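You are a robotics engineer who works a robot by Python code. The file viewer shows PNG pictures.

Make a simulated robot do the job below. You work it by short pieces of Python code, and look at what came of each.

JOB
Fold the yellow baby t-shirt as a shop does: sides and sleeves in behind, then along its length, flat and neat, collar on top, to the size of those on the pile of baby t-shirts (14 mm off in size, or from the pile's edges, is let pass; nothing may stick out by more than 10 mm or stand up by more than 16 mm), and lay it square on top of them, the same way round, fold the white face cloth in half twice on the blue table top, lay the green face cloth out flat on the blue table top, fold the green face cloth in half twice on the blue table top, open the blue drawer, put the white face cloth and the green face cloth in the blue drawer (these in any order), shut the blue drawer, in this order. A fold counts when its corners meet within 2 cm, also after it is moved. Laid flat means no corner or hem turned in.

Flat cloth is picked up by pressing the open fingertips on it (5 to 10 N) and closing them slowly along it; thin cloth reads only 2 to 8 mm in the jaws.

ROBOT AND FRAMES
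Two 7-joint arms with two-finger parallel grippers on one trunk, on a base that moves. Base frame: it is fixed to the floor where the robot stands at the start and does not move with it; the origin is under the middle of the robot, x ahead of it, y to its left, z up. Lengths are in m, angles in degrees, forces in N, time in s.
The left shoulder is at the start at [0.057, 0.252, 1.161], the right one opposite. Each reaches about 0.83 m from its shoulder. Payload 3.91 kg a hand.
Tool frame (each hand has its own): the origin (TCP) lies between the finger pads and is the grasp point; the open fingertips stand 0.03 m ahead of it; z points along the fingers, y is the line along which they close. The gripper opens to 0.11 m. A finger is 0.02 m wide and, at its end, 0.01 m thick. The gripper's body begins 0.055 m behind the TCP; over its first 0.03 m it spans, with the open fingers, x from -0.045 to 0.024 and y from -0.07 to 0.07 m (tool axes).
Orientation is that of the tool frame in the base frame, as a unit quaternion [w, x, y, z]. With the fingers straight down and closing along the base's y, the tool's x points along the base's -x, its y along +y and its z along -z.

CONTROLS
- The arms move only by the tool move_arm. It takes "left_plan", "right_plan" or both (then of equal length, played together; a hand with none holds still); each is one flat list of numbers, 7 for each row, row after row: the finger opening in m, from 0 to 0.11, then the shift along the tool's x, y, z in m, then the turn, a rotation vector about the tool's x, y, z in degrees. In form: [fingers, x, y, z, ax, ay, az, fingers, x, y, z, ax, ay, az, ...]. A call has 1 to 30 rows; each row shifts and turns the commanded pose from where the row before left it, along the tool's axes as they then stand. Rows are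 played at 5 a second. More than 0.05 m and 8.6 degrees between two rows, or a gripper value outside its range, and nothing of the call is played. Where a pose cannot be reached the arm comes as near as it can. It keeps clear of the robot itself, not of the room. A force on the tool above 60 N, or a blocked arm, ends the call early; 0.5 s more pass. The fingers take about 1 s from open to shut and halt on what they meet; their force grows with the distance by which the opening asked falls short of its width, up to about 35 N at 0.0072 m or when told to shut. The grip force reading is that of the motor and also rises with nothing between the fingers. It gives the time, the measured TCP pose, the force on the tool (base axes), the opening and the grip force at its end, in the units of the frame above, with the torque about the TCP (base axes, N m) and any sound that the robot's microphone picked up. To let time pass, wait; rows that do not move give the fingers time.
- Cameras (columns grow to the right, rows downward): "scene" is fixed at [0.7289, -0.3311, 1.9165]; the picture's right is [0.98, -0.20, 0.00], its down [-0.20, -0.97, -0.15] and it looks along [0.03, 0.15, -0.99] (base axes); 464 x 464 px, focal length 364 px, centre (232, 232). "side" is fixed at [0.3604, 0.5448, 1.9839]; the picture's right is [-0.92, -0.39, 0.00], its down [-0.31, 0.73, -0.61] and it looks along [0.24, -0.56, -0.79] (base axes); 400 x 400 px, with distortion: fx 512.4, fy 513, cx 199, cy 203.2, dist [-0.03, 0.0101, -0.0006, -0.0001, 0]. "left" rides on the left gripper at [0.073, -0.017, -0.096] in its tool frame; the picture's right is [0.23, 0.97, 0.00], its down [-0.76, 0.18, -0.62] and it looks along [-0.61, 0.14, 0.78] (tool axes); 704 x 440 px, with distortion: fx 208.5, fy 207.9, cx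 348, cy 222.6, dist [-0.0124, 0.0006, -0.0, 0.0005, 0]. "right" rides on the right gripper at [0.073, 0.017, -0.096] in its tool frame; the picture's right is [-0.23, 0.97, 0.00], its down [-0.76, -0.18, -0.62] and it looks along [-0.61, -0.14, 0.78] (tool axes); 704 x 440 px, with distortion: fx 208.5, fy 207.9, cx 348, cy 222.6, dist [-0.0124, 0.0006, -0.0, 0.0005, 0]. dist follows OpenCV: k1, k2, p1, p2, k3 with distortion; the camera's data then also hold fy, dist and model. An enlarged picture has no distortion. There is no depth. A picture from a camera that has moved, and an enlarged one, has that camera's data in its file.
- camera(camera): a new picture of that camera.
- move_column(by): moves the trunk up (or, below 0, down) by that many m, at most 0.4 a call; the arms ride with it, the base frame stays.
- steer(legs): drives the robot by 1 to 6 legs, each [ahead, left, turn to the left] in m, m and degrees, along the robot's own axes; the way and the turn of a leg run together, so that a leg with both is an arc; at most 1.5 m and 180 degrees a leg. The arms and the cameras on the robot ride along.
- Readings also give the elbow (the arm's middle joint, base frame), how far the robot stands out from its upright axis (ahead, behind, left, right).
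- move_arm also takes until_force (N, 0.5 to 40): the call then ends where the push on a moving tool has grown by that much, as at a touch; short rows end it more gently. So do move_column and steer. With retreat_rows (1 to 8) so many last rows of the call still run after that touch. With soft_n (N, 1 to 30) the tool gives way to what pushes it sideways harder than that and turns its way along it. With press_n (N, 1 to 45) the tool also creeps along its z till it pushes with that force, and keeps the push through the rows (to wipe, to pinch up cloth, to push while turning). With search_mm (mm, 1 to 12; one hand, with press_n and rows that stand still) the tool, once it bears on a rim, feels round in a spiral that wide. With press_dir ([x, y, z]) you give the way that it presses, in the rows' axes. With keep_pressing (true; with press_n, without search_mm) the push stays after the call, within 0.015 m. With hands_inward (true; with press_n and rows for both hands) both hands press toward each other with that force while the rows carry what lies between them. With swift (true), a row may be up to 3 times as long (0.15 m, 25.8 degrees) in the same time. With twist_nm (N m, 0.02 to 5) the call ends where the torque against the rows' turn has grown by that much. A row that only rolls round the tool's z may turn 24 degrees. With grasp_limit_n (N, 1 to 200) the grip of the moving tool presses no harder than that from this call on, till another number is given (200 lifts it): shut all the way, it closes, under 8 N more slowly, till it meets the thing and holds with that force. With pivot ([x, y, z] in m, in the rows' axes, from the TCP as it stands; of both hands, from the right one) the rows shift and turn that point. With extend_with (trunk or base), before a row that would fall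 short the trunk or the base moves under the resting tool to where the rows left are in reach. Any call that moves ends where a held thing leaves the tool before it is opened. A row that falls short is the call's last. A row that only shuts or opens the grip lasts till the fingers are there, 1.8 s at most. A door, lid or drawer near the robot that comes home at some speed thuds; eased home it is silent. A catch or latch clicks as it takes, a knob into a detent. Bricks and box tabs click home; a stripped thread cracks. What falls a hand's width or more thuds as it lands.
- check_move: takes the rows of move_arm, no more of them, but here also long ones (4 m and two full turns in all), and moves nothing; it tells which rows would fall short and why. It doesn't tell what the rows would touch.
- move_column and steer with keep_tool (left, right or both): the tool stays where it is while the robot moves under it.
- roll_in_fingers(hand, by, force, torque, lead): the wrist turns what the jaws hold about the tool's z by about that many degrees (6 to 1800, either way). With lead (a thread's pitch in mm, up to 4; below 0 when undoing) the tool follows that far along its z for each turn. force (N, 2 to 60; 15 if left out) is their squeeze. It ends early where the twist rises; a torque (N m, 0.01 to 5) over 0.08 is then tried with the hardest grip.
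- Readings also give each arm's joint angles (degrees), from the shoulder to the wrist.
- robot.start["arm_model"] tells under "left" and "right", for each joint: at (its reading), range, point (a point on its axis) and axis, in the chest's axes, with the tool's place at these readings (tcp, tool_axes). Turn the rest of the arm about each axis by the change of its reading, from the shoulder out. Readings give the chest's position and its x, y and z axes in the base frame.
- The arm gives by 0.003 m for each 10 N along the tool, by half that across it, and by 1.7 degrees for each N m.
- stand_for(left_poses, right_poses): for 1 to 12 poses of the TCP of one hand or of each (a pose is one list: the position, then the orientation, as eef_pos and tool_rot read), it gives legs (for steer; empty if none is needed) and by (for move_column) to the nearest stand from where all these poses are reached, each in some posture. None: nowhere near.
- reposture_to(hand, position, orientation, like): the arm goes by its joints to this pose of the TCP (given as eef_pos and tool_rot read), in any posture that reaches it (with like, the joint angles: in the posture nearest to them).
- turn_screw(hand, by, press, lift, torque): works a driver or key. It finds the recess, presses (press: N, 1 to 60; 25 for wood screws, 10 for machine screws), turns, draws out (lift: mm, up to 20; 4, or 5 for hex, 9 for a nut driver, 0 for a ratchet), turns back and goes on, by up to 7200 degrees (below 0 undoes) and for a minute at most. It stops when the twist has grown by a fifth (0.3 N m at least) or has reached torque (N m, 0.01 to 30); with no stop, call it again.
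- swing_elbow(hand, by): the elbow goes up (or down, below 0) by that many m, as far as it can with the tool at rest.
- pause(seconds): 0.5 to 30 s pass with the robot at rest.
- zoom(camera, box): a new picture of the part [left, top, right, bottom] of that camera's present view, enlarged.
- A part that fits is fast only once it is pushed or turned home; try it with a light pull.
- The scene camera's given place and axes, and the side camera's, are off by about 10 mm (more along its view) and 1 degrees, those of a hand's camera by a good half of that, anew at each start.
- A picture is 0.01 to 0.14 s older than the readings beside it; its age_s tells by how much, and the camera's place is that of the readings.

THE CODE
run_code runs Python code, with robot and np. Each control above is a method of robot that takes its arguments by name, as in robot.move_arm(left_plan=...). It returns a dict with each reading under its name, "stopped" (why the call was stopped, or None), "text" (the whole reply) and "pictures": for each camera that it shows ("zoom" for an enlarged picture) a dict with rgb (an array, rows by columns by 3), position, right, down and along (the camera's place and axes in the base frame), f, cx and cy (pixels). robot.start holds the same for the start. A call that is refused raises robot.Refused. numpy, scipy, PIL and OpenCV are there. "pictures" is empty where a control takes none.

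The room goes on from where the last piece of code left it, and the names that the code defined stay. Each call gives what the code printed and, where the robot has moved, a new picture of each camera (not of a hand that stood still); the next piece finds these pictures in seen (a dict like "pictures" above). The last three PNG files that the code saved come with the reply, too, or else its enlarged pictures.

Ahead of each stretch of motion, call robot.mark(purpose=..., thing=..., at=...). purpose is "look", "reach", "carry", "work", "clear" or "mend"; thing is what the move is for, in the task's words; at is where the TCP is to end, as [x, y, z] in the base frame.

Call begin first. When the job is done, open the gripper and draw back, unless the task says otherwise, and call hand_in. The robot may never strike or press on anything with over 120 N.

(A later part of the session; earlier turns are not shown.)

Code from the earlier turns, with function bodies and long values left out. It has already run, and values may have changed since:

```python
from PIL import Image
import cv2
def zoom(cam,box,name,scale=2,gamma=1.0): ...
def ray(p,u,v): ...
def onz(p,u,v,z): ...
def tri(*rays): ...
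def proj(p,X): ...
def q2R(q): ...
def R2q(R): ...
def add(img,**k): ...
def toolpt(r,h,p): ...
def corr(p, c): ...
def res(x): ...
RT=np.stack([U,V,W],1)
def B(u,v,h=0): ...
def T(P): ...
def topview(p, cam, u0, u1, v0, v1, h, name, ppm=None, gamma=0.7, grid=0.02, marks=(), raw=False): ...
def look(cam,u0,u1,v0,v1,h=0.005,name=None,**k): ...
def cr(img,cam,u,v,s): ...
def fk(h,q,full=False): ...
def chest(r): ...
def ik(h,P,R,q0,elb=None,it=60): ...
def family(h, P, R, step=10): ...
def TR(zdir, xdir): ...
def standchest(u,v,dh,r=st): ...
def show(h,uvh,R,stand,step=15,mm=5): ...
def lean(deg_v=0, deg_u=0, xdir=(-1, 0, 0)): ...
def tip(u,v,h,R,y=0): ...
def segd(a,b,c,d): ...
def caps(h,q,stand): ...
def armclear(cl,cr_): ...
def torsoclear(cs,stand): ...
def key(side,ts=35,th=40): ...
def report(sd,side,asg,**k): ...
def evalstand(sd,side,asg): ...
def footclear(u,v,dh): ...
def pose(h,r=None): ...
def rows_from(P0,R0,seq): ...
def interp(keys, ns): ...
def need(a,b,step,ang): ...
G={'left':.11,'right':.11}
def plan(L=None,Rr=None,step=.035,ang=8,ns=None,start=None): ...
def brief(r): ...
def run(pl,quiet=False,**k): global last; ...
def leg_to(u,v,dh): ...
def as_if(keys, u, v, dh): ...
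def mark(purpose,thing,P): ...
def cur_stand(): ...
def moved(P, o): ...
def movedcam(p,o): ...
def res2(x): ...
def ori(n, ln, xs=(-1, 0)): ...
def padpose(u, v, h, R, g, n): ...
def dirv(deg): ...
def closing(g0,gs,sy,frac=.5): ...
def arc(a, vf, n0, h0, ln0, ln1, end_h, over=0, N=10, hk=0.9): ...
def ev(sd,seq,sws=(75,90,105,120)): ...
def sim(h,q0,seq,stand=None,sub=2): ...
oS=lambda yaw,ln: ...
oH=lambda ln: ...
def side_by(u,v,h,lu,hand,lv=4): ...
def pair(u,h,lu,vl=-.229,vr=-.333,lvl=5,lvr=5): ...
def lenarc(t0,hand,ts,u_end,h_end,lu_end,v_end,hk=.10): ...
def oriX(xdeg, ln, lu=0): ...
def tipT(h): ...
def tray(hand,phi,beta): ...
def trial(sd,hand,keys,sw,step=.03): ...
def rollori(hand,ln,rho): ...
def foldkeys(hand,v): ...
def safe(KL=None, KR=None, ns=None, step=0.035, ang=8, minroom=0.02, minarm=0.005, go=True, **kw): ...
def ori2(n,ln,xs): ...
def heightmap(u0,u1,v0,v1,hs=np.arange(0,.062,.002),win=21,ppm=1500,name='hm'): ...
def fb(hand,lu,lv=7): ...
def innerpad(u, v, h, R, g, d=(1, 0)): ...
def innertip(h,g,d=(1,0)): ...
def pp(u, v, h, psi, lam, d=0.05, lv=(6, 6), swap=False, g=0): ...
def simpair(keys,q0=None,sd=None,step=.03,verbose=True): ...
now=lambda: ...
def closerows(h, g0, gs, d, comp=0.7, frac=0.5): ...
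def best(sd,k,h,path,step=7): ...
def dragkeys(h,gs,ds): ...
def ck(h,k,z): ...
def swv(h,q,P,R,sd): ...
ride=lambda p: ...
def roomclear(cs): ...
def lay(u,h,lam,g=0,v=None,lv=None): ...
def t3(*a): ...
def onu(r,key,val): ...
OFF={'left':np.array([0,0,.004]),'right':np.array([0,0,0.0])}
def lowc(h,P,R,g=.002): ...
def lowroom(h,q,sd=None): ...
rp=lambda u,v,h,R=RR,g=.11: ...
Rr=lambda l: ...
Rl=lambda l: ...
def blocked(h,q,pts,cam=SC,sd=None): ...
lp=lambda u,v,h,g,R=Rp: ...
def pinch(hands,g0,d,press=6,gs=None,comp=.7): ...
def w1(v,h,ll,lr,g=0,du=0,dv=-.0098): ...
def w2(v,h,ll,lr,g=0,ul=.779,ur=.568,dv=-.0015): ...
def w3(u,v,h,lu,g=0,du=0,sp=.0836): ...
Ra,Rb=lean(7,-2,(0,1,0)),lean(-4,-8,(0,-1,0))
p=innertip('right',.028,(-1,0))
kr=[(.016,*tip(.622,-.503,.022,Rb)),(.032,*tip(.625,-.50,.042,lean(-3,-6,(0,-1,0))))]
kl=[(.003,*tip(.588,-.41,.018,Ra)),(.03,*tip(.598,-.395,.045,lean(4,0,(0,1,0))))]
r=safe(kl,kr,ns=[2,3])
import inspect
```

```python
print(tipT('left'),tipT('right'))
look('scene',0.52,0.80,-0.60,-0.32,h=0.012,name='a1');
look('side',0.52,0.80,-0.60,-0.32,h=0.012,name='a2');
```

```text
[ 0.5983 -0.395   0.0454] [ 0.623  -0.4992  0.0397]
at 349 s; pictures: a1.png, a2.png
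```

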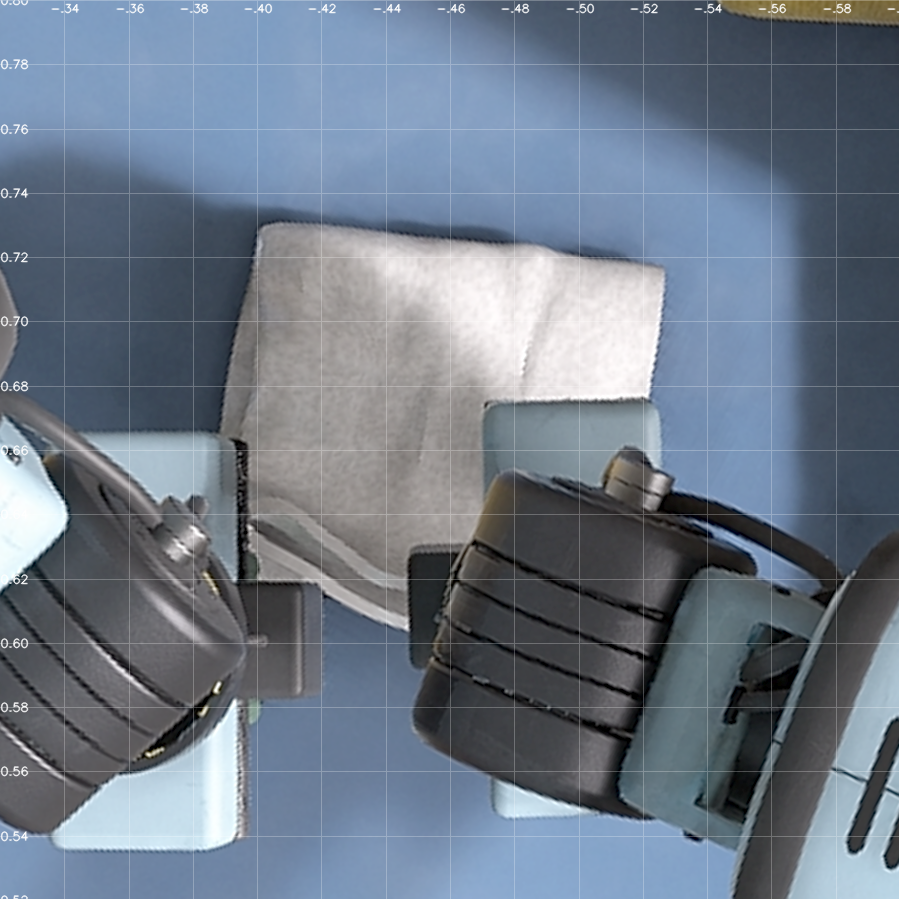

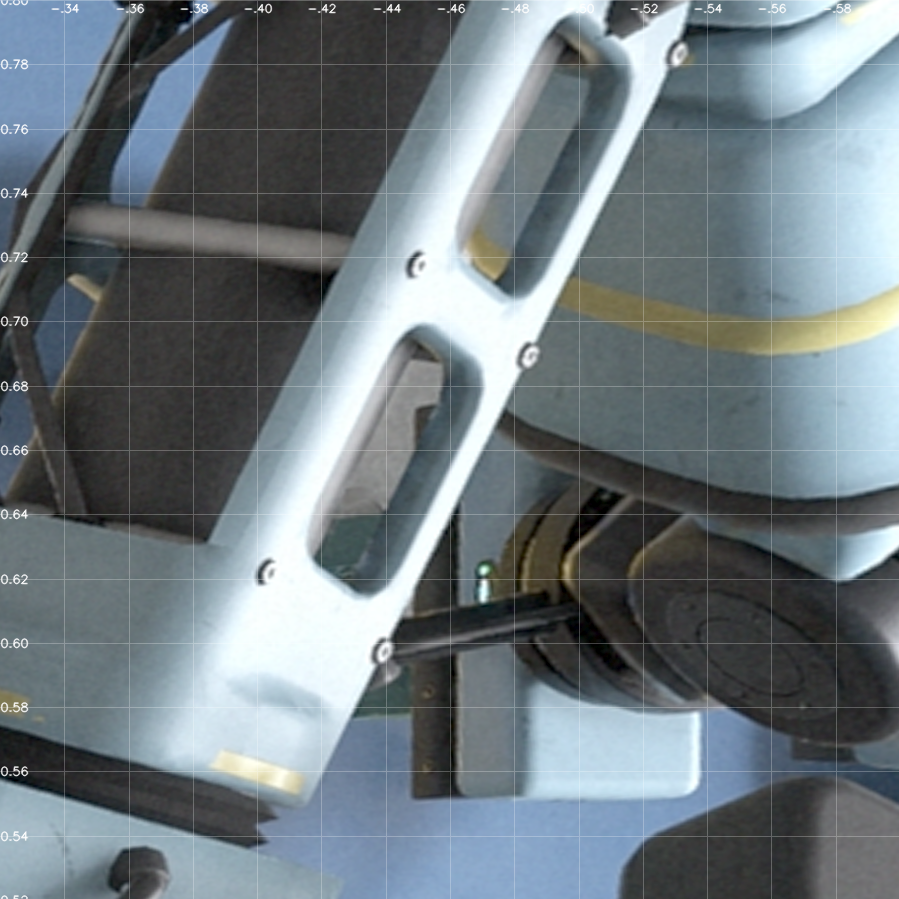

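```python
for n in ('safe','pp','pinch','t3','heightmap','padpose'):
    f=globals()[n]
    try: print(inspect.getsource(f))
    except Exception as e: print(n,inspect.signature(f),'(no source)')
zoom('left',[230,90,530,300],'zl',scale=1.5,gamma=.8);
zoom('right',[180,90,480,300],'zr',scale=1.5,gamma=.8);
p=robot.camera(camera='scene')['pictures']['scene'];Image.fromarray(cv2.resize(p['rgb'],None,fx=2,fy=2,interpolation=cv2.INTER_CUBIC)).save('sc.png')
```

```text
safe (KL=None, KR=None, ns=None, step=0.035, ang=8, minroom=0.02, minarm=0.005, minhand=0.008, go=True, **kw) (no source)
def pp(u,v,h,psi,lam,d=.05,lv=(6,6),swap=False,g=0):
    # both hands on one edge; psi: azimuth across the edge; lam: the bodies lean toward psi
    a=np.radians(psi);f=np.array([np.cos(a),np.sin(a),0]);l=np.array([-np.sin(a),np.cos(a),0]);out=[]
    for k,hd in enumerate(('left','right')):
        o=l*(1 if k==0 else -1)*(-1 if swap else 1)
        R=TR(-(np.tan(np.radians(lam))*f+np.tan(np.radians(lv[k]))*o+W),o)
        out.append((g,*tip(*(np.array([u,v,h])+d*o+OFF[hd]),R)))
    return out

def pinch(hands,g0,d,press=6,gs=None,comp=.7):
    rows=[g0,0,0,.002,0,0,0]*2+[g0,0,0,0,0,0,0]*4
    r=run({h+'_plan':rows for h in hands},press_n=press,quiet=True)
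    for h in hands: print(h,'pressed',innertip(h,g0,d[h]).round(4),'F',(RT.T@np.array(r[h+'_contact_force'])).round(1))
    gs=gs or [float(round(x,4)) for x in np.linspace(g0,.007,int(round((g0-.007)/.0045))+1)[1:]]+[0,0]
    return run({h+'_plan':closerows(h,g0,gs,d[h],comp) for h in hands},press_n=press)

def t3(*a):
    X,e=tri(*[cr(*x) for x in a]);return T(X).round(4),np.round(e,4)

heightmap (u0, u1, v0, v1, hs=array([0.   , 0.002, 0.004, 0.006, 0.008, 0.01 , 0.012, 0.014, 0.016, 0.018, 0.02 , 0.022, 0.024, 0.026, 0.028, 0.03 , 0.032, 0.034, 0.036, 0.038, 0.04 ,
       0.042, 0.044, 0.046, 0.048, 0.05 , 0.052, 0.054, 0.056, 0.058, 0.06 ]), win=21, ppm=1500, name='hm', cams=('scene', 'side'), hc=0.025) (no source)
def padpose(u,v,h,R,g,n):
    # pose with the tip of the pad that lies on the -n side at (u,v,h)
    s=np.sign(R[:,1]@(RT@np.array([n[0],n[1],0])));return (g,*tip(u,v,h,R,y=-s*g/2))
at 349 s; pictures: zl.png, zr.png, sc.png
```

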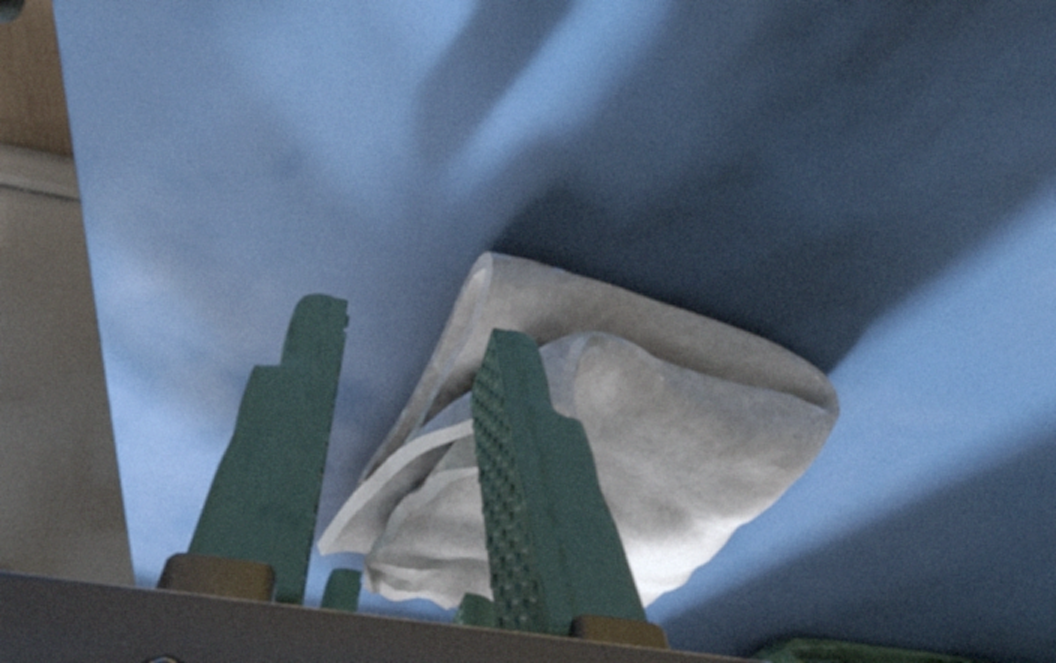

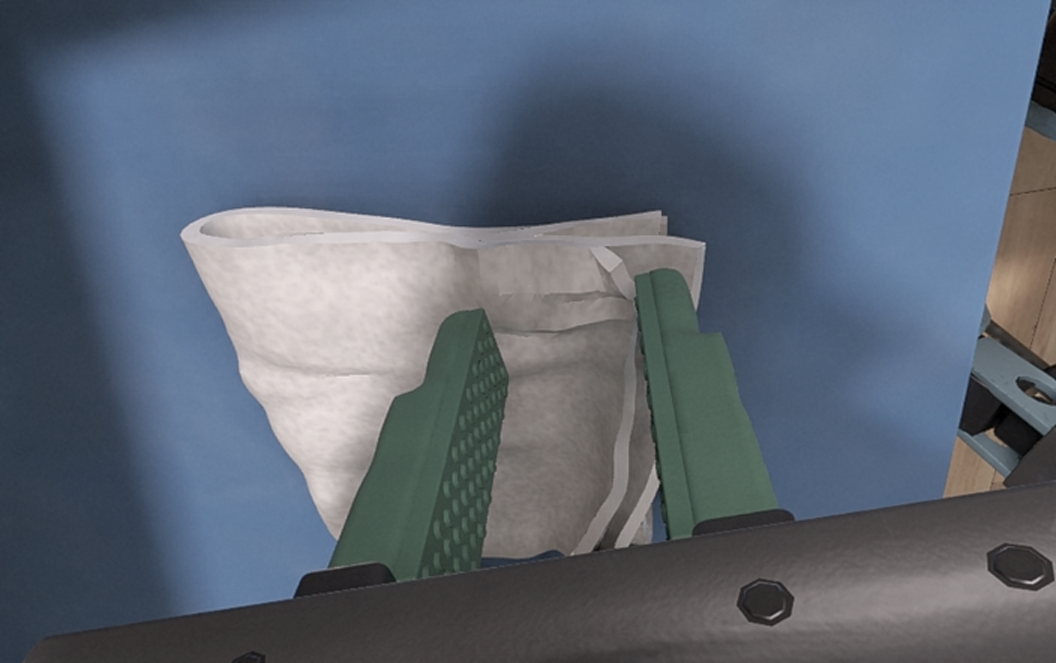

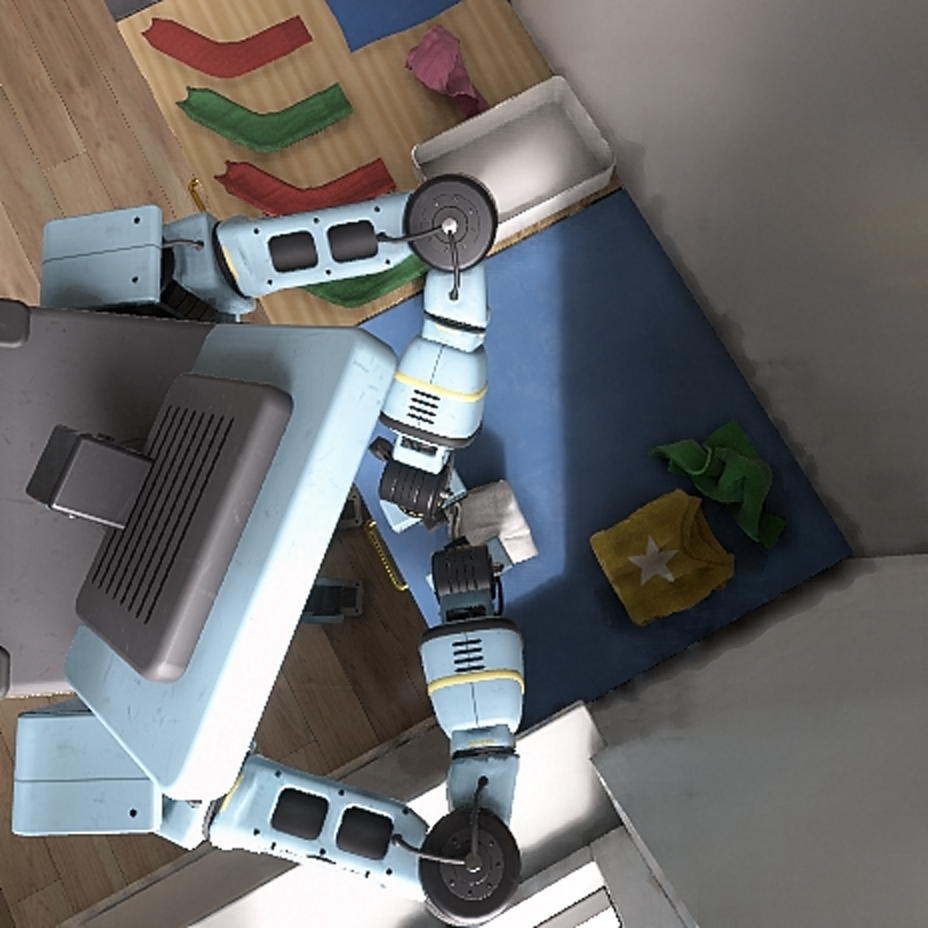

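```python
zoom('left',[310,150,440,290],'zl2',scale=1.5,gamma=.8);
zoom('right',[310,135,400,215],'zr2',scale=1.5,gamma=.9);
look('scene',0.58,0.68,-0.47,-0.37,h=0.02,name='a1',gamma=1.0,grid=.01);
print(OFF,G)
```

```text
{'left': array([0.   , 0.   , 0.004]), 'right': array([0., 0., 0.])} {'left': 0.03, 'right': 0.032}
at 349 s; pictures: zl2.png, zr2.png, a1.png
```

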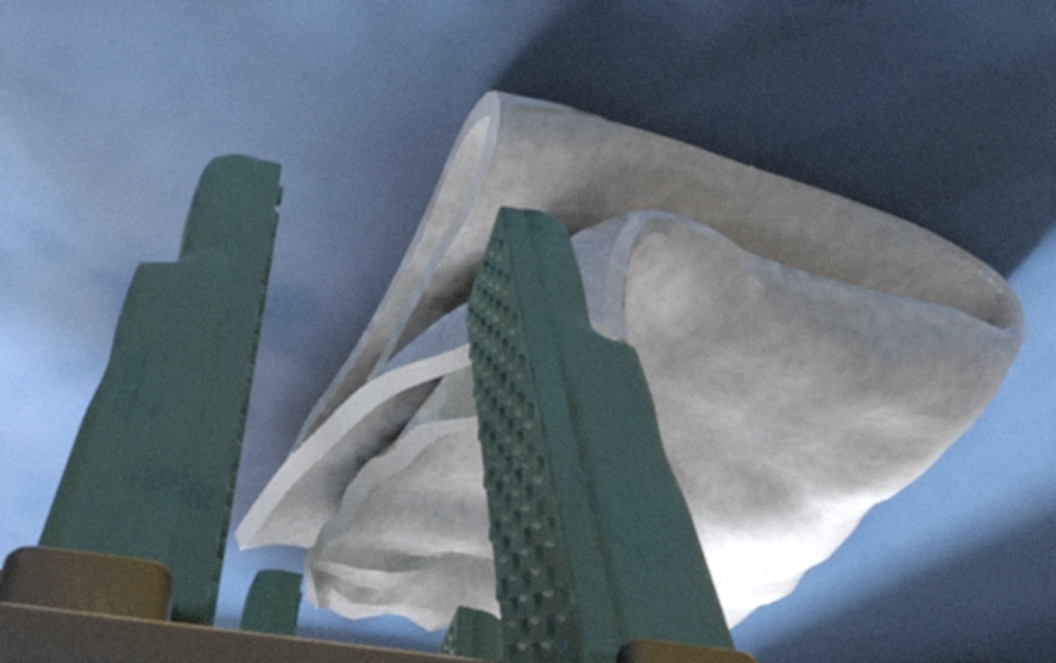

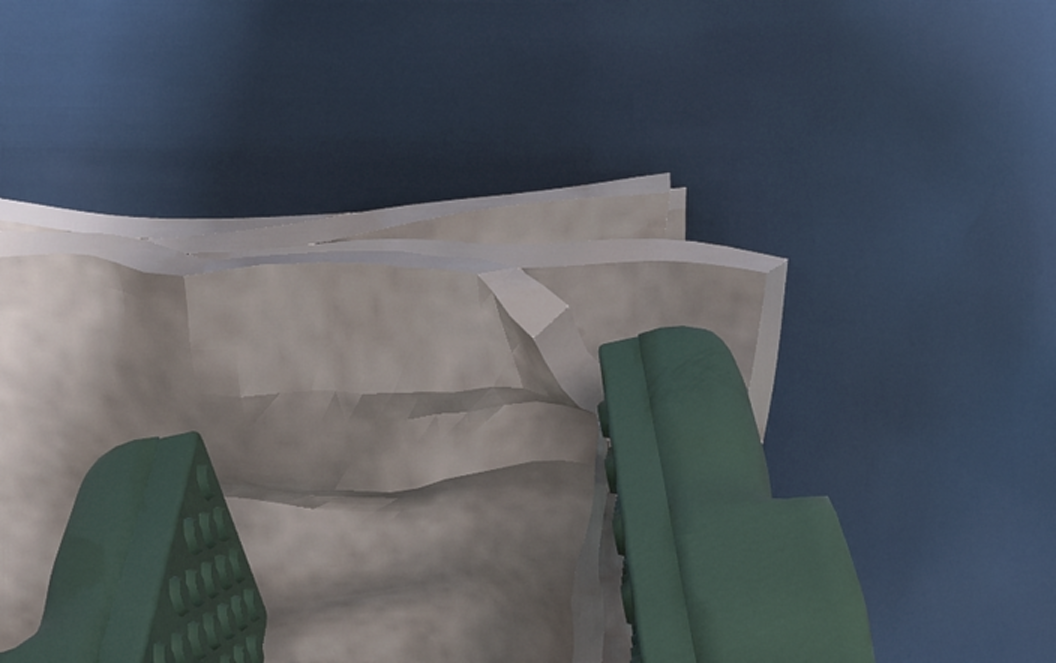

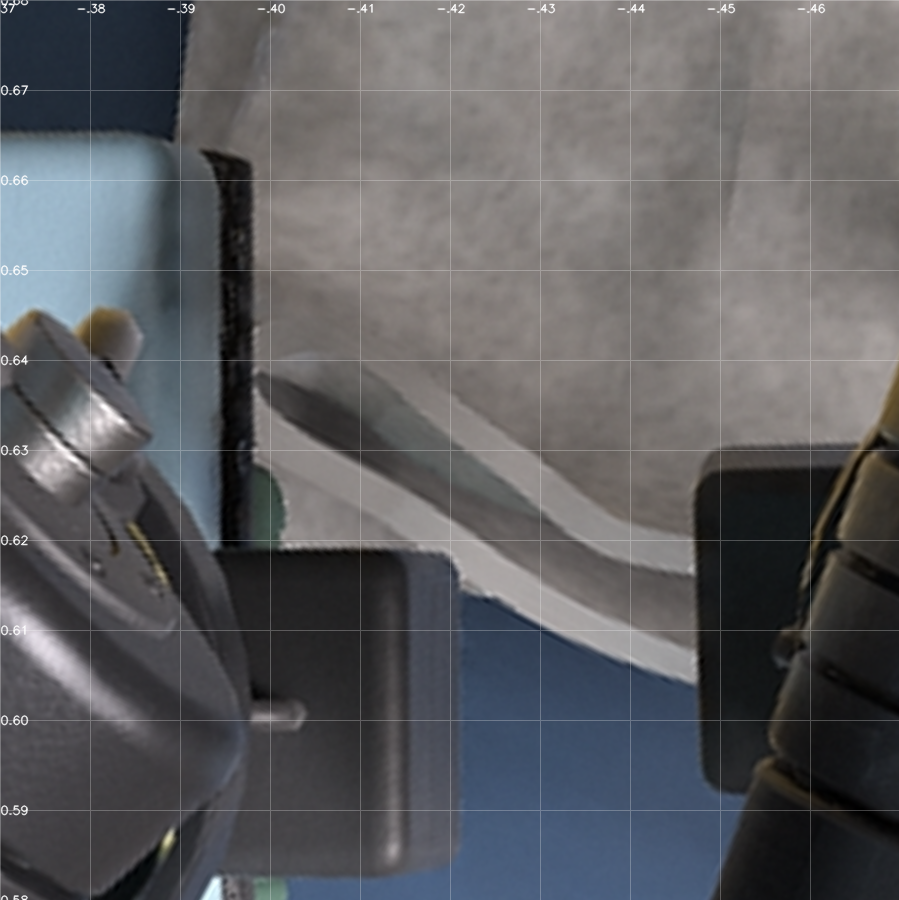

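```python
print('loop top',onu(cr('zl2','left',635,215,1.5),'v',-0.402),onu(cr('zl2','left',635,215,1.5),'u',0.641))
print('bottom near-left',onu(cr('zl2','left',497,92,1.5),'h',0.010))
print('far-left',onu(cr('zl2','left',1020,325,1.5),'h',0.018))
print('C',t3(('zl2','left',240,545,1.5),('zr2','right',785,260,1.5)))
print('D',t3(('zl2','left',318,603,1.5),('zr2','right',505,272,1.5)))
print('D2',t3(('zl2','left',308,565,1.5),('zr2','right',550,320,1.5)))
print('A',onu(cr('zr2','right',668,175,1.5),'h',0.001),'B',onu(cr('zr2','right',685,190,1.5),'h',0.006))
print(RT.T@pose('left')[1],RT.T@pose('right')[1])
```

```text
loop top [ 0.6453 -0.402   0.0148] [ 0.641  -0.3959  0.0248]
bottom near-left [ 0.6157 -0.3869  0.01  ]
far-left [ 0.7249 -0.4074  0.018 ]
C (array([ 0.5902, -0.5057,  0.0212]), array([0.0023, 0.0023]))
D (array([ 0.6117, -0.5134,  0.0295]), array([0.0036, 0.0036]))
D2 (array([ 0.6086, -0.5059,  0.0247]), array([0.0045, 0.0045]))
A [ 0.6024 -0.5061  0.001 ] B [ 0.6008 -0.5066  0.006 ]
[[ 0.0005  1.     -0.0036]
 [ 0.9974 -0.0007 -0.0723]
 [-0.0723 -0.0035 -0.9974]] [[ 0.0051 -0.9951  0.0989]
 [-0.9987 -0.0001  0.0512]
 [-0.0509 -0.099  -0.9938]]
at 349 s; pictures: none, as the robot has not moved
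```

```python
RL=pose('left')[1];RR=pose('right')[1]
RR2=lean(-4,0,xdir=(0,-1,0))
KL=[(0.015,*tip(0.612,-0.398,0.062,RL)),(0.0,*tip(0.66,-0.408,0.062,RL)),(0.0,*tip(0.682,-0.410,0.036,RL))]
KR=[(0.032,*tip(0.632,-0.503,0.040,RR2)),(0.028,*tip(0.632,-0.506,0.028,RR2)),(0.028,*tip(0.626,-0.506,0.015,RR2))]
simpair([now()]+list(zip(KL,KR)))
mark('mend','white face cloth: press its corners flat',KL[-1][1])
r=safe(KL,KR,ns=[2,3,4])
zoom('left',[230,60,530,300],'zl',scale=1.5,gamma=.8);
zoom('right',[280,120,420,240],'zr',scale=1.5,gamma=.9);
```

```text
1 n 1 err 0.000 0.000 arm 0.035 room 0.046 torso 0.073 [ 128   12 -121  122   83  -56   44] [ 117   23 -114  111   86  -64  -29]
2 n 2 err 0.000 0.000 arm 0.030 room 0.046 torso 0.077 [ 128   15 -122  115   88  -55   33] [ 116   23 -115  110   84  -63  -29]
3 n 2 err 0.000 0.000 arm 0.034 room 0.045 torso 0.082 [ 125   15 -124  110   87  -54   29] [ 115   23 -116  110   82  -62  -28]
hand room 0.095 rows 9 room 0.043 arm 0.029 every row is in reach OK
left tip [ 0.6824 -0.4097  0.0351] z [-0.   -0.07 -1.  ] x [-0.    1.   -0.07] open 0.0 grip 27.5 F [-0.3  0.1  0.1] 
    q [124.4, 15.6, -123.8, 110.0, 86.8, -53.9, 29.0] elb [ 0.778 -0.15   0.419]
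right tip [ 0.6269 -0.5071  0.0153] z [-0.    0.06 -1.  ] x [-0.   -1.   -0.06] open 0.0274 grip 0.2 F [ 1.2 -0.1  2.3] 
    q [114.6, 23.2, -116.2, 110.0, 82.7, -62.2, -28.0] elb [ 0.474 -0.755  0.367]
t 351.6 stopped None stand [ 0.293 -0.269] -25.7 chest [ 0.33  -0.286  0.388] [-0.422, 0.093]
["left joints allow a turn about the tool's z of: [200.0, -120.0]", "right joints allow a turn about the tool's z of: [200.0, -140.0]", 'stops so far: 3']
at 352 s; pictures: scene, right, left, side, zl.png, zr.png
```

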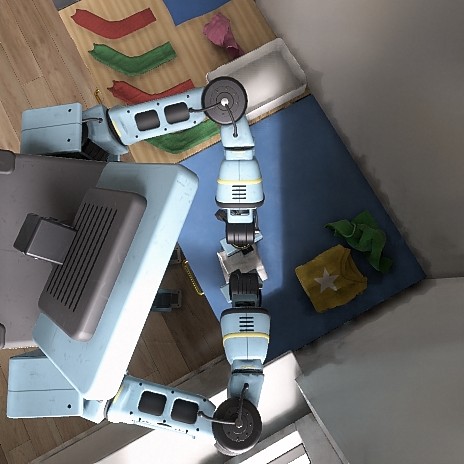

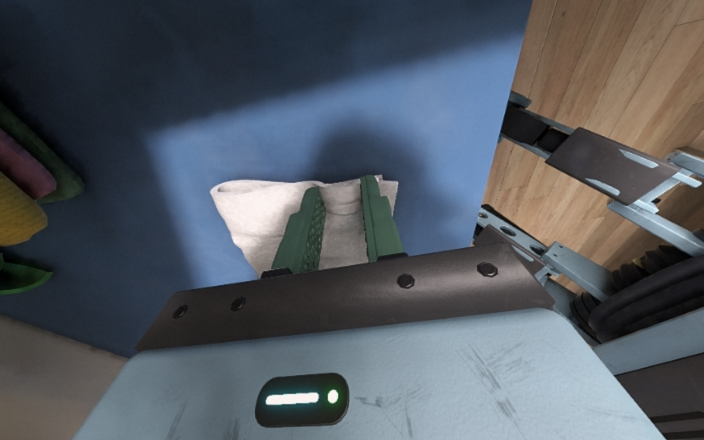

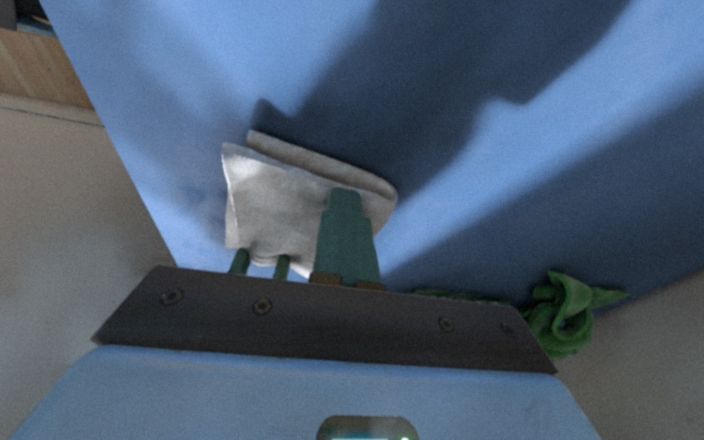

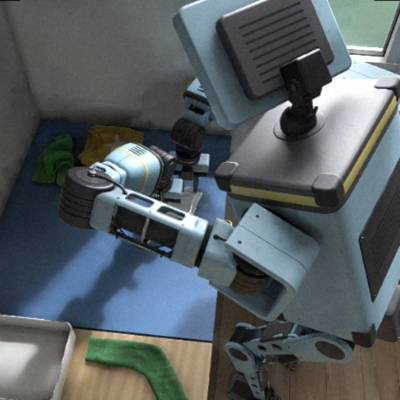

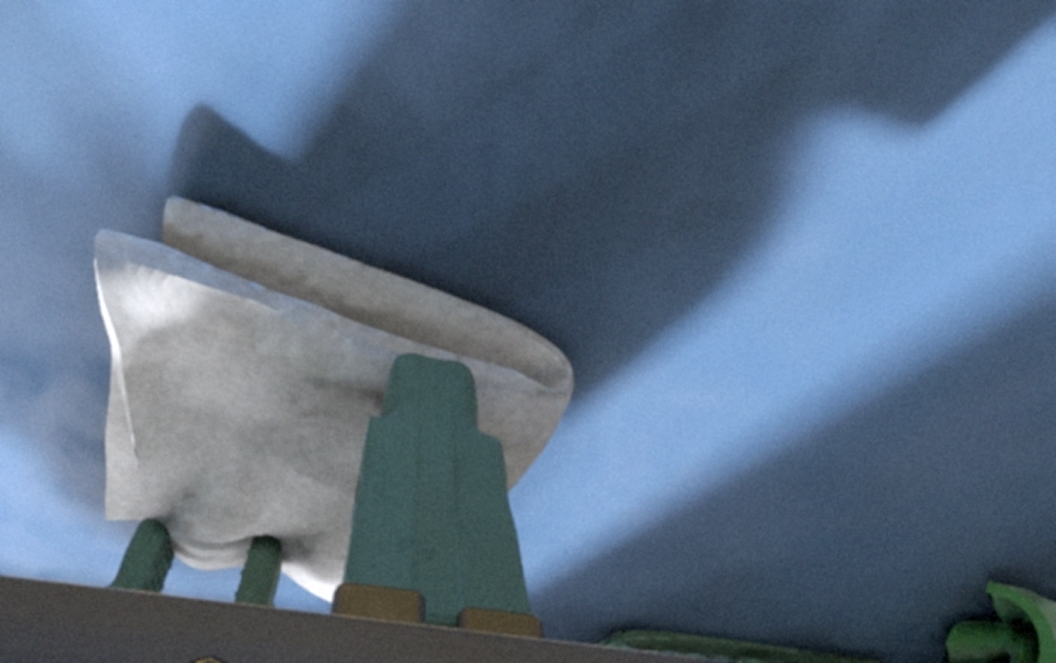

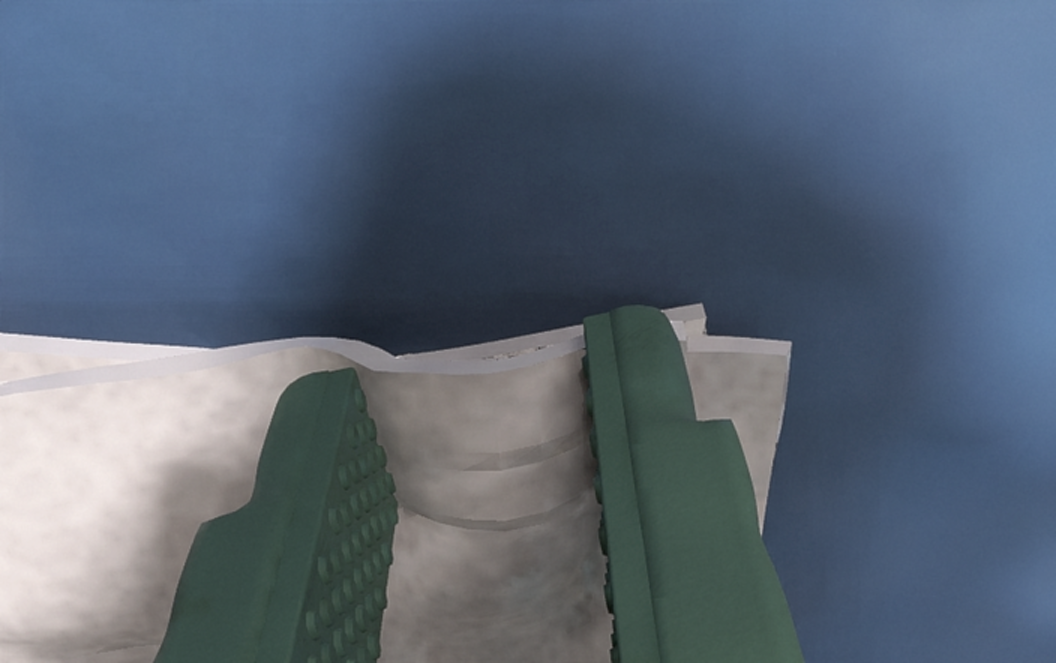

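```python
look('scene',0.56,0.74,-0.55,-0.37,h=0.02,name='a1',gamma=1.0,grid=.01);
for h in(.02,.03,.04): print(h,onu(cr('zl','left',100,235,1.5),'h',h))
print('bottom near-left',onu(cr('zl','left',170,200,1.5),'h',0.012),t3(('zl','left',170,198,1.5),('zl2','left',495,93,1.5)))
print('C',t3(('zl','left',107,520,1.5),('zr','right',790,345,1.5)))
print('A',onu(cr('zr','right',703,305,1.5),'h',0.001))
zoom('right',[345,160,405,205],'zr3',scale=1.3,gamma=.9);
```

```text
0.02 [ 0.6021 -0.3952  0.02  ]
0.03 [ 0.6072 -0.39    0.03  ]
0.04 [ 0.6123 -0.3848  0.04  ]
bottom near-left [ 0.6155 -0.3869  0.012 ] (array([ 0.6152, -0.3867,  0.0111]), array([0.0001, 0.0001]))
C (array([ 0.5875, -0.5063,  0.0157]), array([0.0025, 0.0025]))
A [ 0.5986 -0.5067  0.001 ]
at 352 s; pictures: a1.png, zr3.png
```

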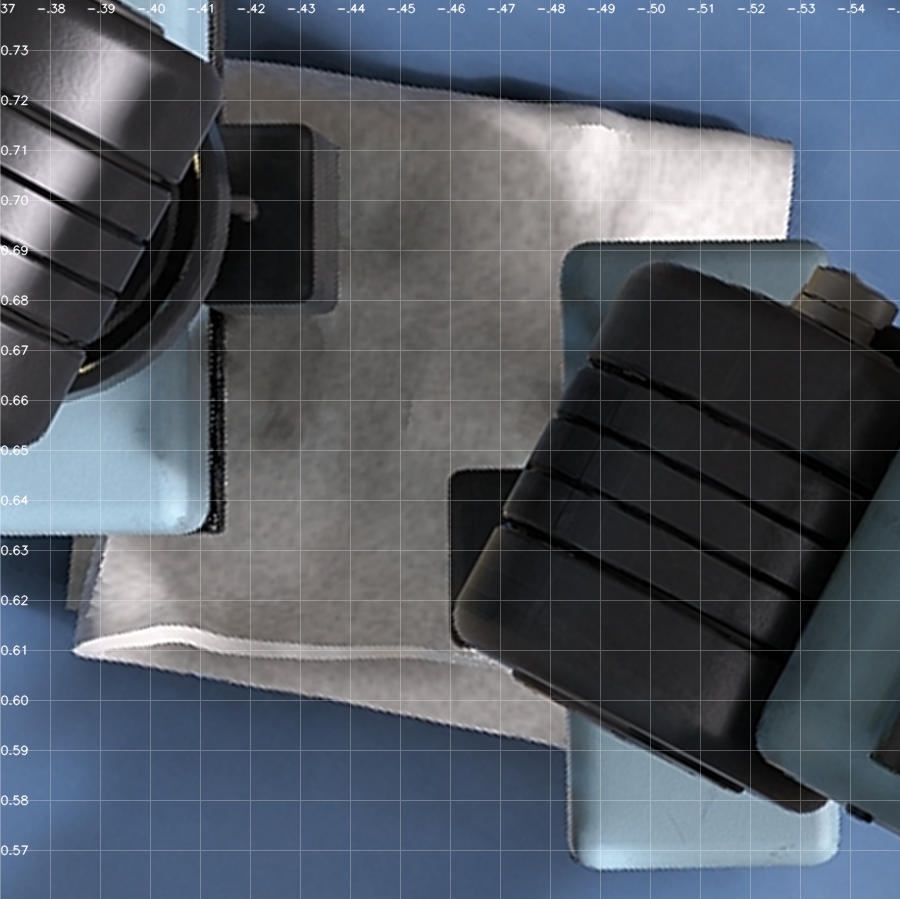

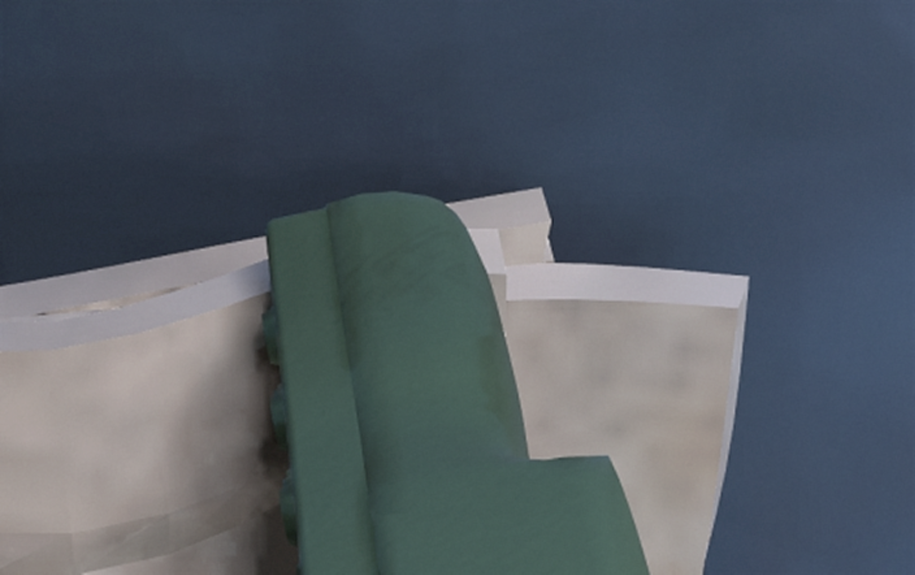

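```python
print(robot.camera(camera='right').get('time'), tipT('left'),tipT('right'))
print('D',onu(cr('zr3','right',503,274,1.3),'h',0.015),'C',onu(cr('zr3','right',745,305,1.3),'h',0.014),'A',onu(cr('zr3','right',541,189,1.3),'h',0.0005),'B',onu(cr('zr3','right',549,225,1.3),'h',0.005))
```

```text
None [ 0.6824 -0.4097  0.0351] [ 0.6269 -0.5071  0.0153]
D [ 0.6024 -0.5106  0.015 ] C [ 0.5898 -0.5049  0.014 ] A [ 0.5987 -0.5067  0.0005] B [ 0.5988 -0.5069  0.005 ]
at 352 s; pictures: none, as the robot has not moved
```

```python
KL=[(0.0,*tip(0.650,-0.406,0.036,RL)),(0.0,*tip(0.626,-0.402,0.030,RL)),(0.0,*tip(0.622,-0.401,0.017,RL)),(0.0,*tip(0.622,-0.401,0.017,RL))]
KR=[(0.028,*tip(0.6265,-0.5065,0.0135,RR2)),(0.028,*tip(0.6265,-0.5065,0.012,RR2)),(0.028,*tip(0.6265,-0.5065,0.012,RR2)),(0.028,*tip(0.6265,-0.5065,0.012,RR2))]
mark('mend','white face cloth: press its corners flat',KL[-1][1])
r=safe(KL,KR,ns=[2,2,3,1])
if r is not None:
    KL=[(0.0,*tip(0.622,-0.401,0.035,RL)),(0.02,*tip(0.64,-0.375,0.07,RL))]
    KR=[(0.028,*tip(0.6265,-0.5065,0.03,RR2)),(0.05,*tip(0.610,-0.500,0.055,RR2))]
    mark('clear','white face cloth',KL[-1][1])
    r=safe(KL,KR,ns=[2,2])
zoom('left',[230,110,450,290],'zl',scale=1.5,gamma=.8);
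zoom('right',[290,130,410,230],'zr',scale=1.5,gamma=.9);
```

```text
hand room 0.092 rows 8 room 0.045 arm 0.031 every row is in reach OK
left tip [ 0.6222 -0.4009  0.018 ] z [-0.   -0.07 -1.  ] x [-0.    1.   -0.07] open 0.0 grip 27.7 F [0.1 0.4 1.4] 
    q [121.9, 11.1, -124.9, 116.8, 77.8, -53.8, 44.0] elb [ 0.771 -0.176  0.409]
right tip [ 0.6261 -0.5067  0.0134] z [-0.    0.08 -1.  ] x [-0.   -1.   -0.08] open 0.0274 grip 0.2 F [ 1.  -0.2  4.9] 
    q [113.7, 23.4, -116.4, 109.5, 82.6, -61.4, -28.7] elb [ 0.472 -0.756  0.366]
t 353.3 stopped None stand [ 0.293 -0.269] -25.7 chest [ 0.329 -0.286  0.39 ] [-0.422, 0.093]
["left joints allow a turn about the tool's z of: [220.0, -160.0]", "right joints allow a turn about the tool's z of: [200.0, -140.0]", 'stops so far: 3']
hand room 0.100 rows 4 room 0.038 arm 0.033 every row is in reach OK
left tip [ 0.6397 -0.3756  0.0695] z [-0.   -0.07 -1.  ] x [ 0.    1.   -0.07] open 0.0202 grip 0.0 F [ 0.1  0.1 -0.3] 
    q [130.5, 18.0, -123.5, 123.6, 84.5, -54.8, 39.2] elb [ 0.776 -0.135  0.452]
right tip [ 0.6098 -0.4998  0.0531] z [ 0.    0.07 -1.  ] x [-0.   -1.   -0.07] open 0.0501 grip 0.1 F [ 0.1 -0.   0. ] 
    q [119.0, 24.9, -114.5, 116.6, 85.0, -64.5, -24.5] elb [ 0.468 -0.762  0.391]
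t 354.7 stopped None stand [ 0.293 -0.269] -25.7 chest [ 0.331 -0.286  0.387] [-0.422, 0.093]
["left joints allow a turn about the tool's z of: [210.0, -130.0]", "right joints allow a turn about the tool's z of: [200.0, -140.0]", 'stops so far: 3']
at 355 s; pictures: scene, right, left, side, zl.png, zr.png
```

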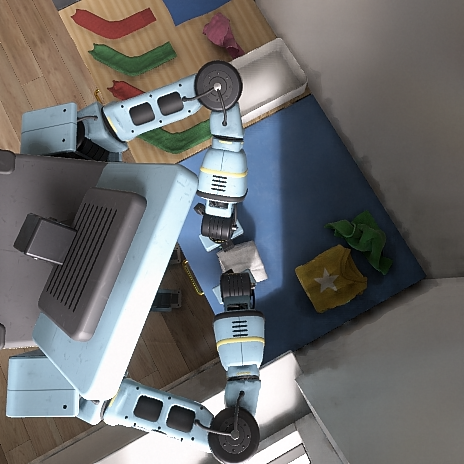

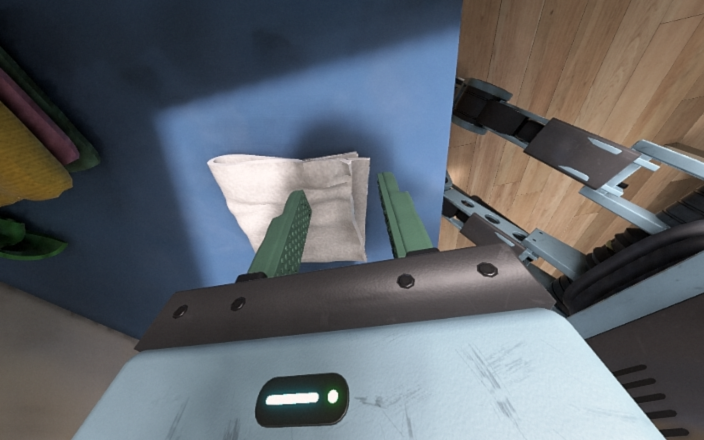

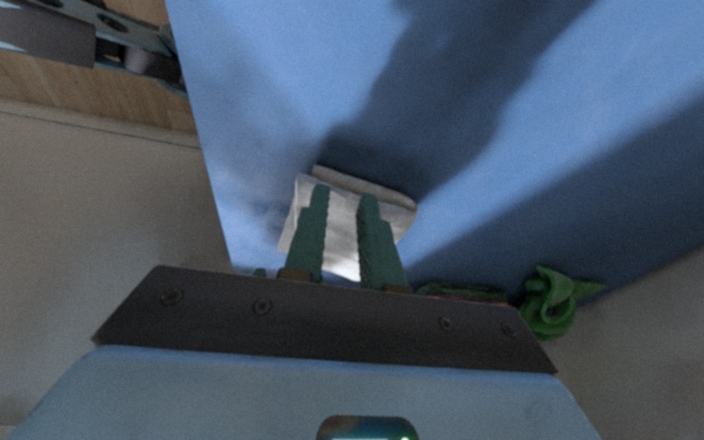

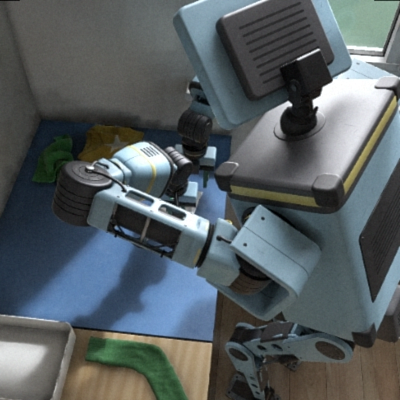

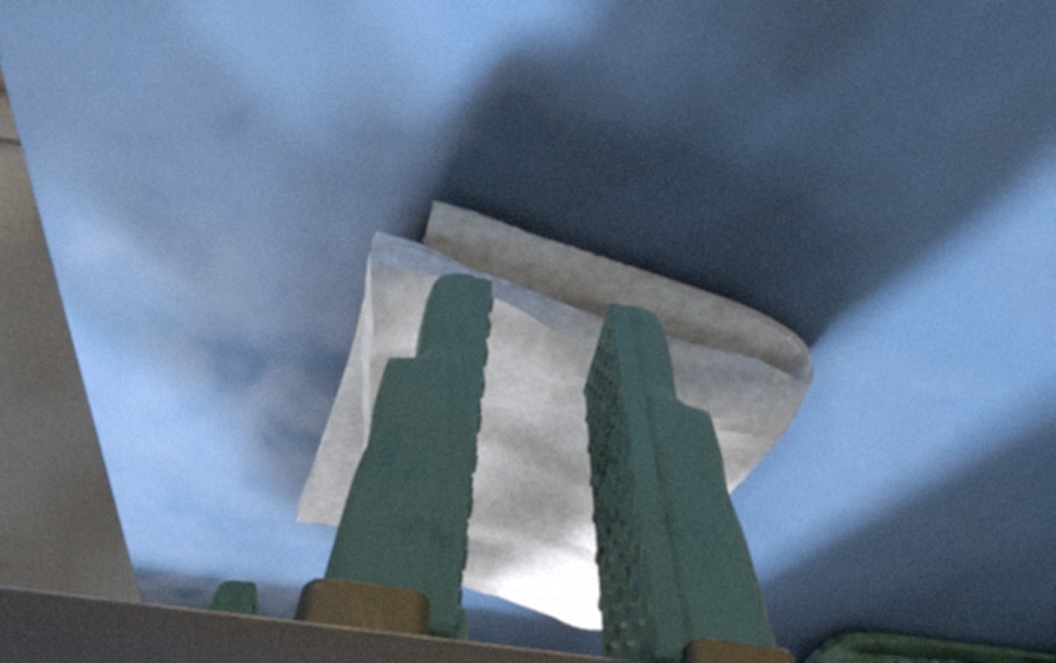

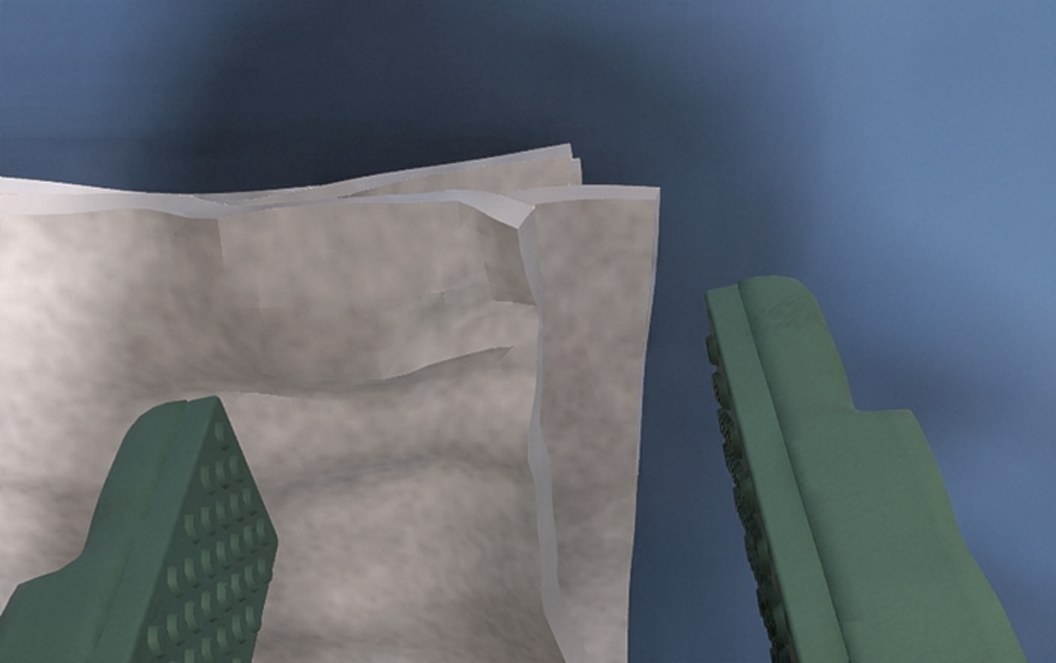

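```python
for hh in (.017,.022): print('D',onu(cr('zr','right',527,217,1.5),'h',hh))
print('C',onu(cr('zr','right',659,194,1.5),'h',0.014),'A',onu(cr('zr','right',570,149,1.5),'h',0.002),'B',onu(cr('zr','right',580,164,1.5),'h',0.006))
look('scene',0.90,1.15,-0.72,-0.44,h=0.02,name='g1',gamma=.55);
look('side',0.90,1.15,-0.72,-0.44,h=0.02,name='g2',gamma=.55);
zoom('left',[500,245,620,350],'zl',scale=1.5,gamma=.55);
```

```text
D [ 0.604  -0.5043  0.017 ]
D [ 0.6036 -0.5067  0.022 ]
C [ 0.5876 -0.502   0.014 ] A [ 0.5976 -0.5051  0.002 ] B [ 0.5966 -0.5046  0.006 ]
at 355 s; pictures: g1.png, g2.png, zl.png
```

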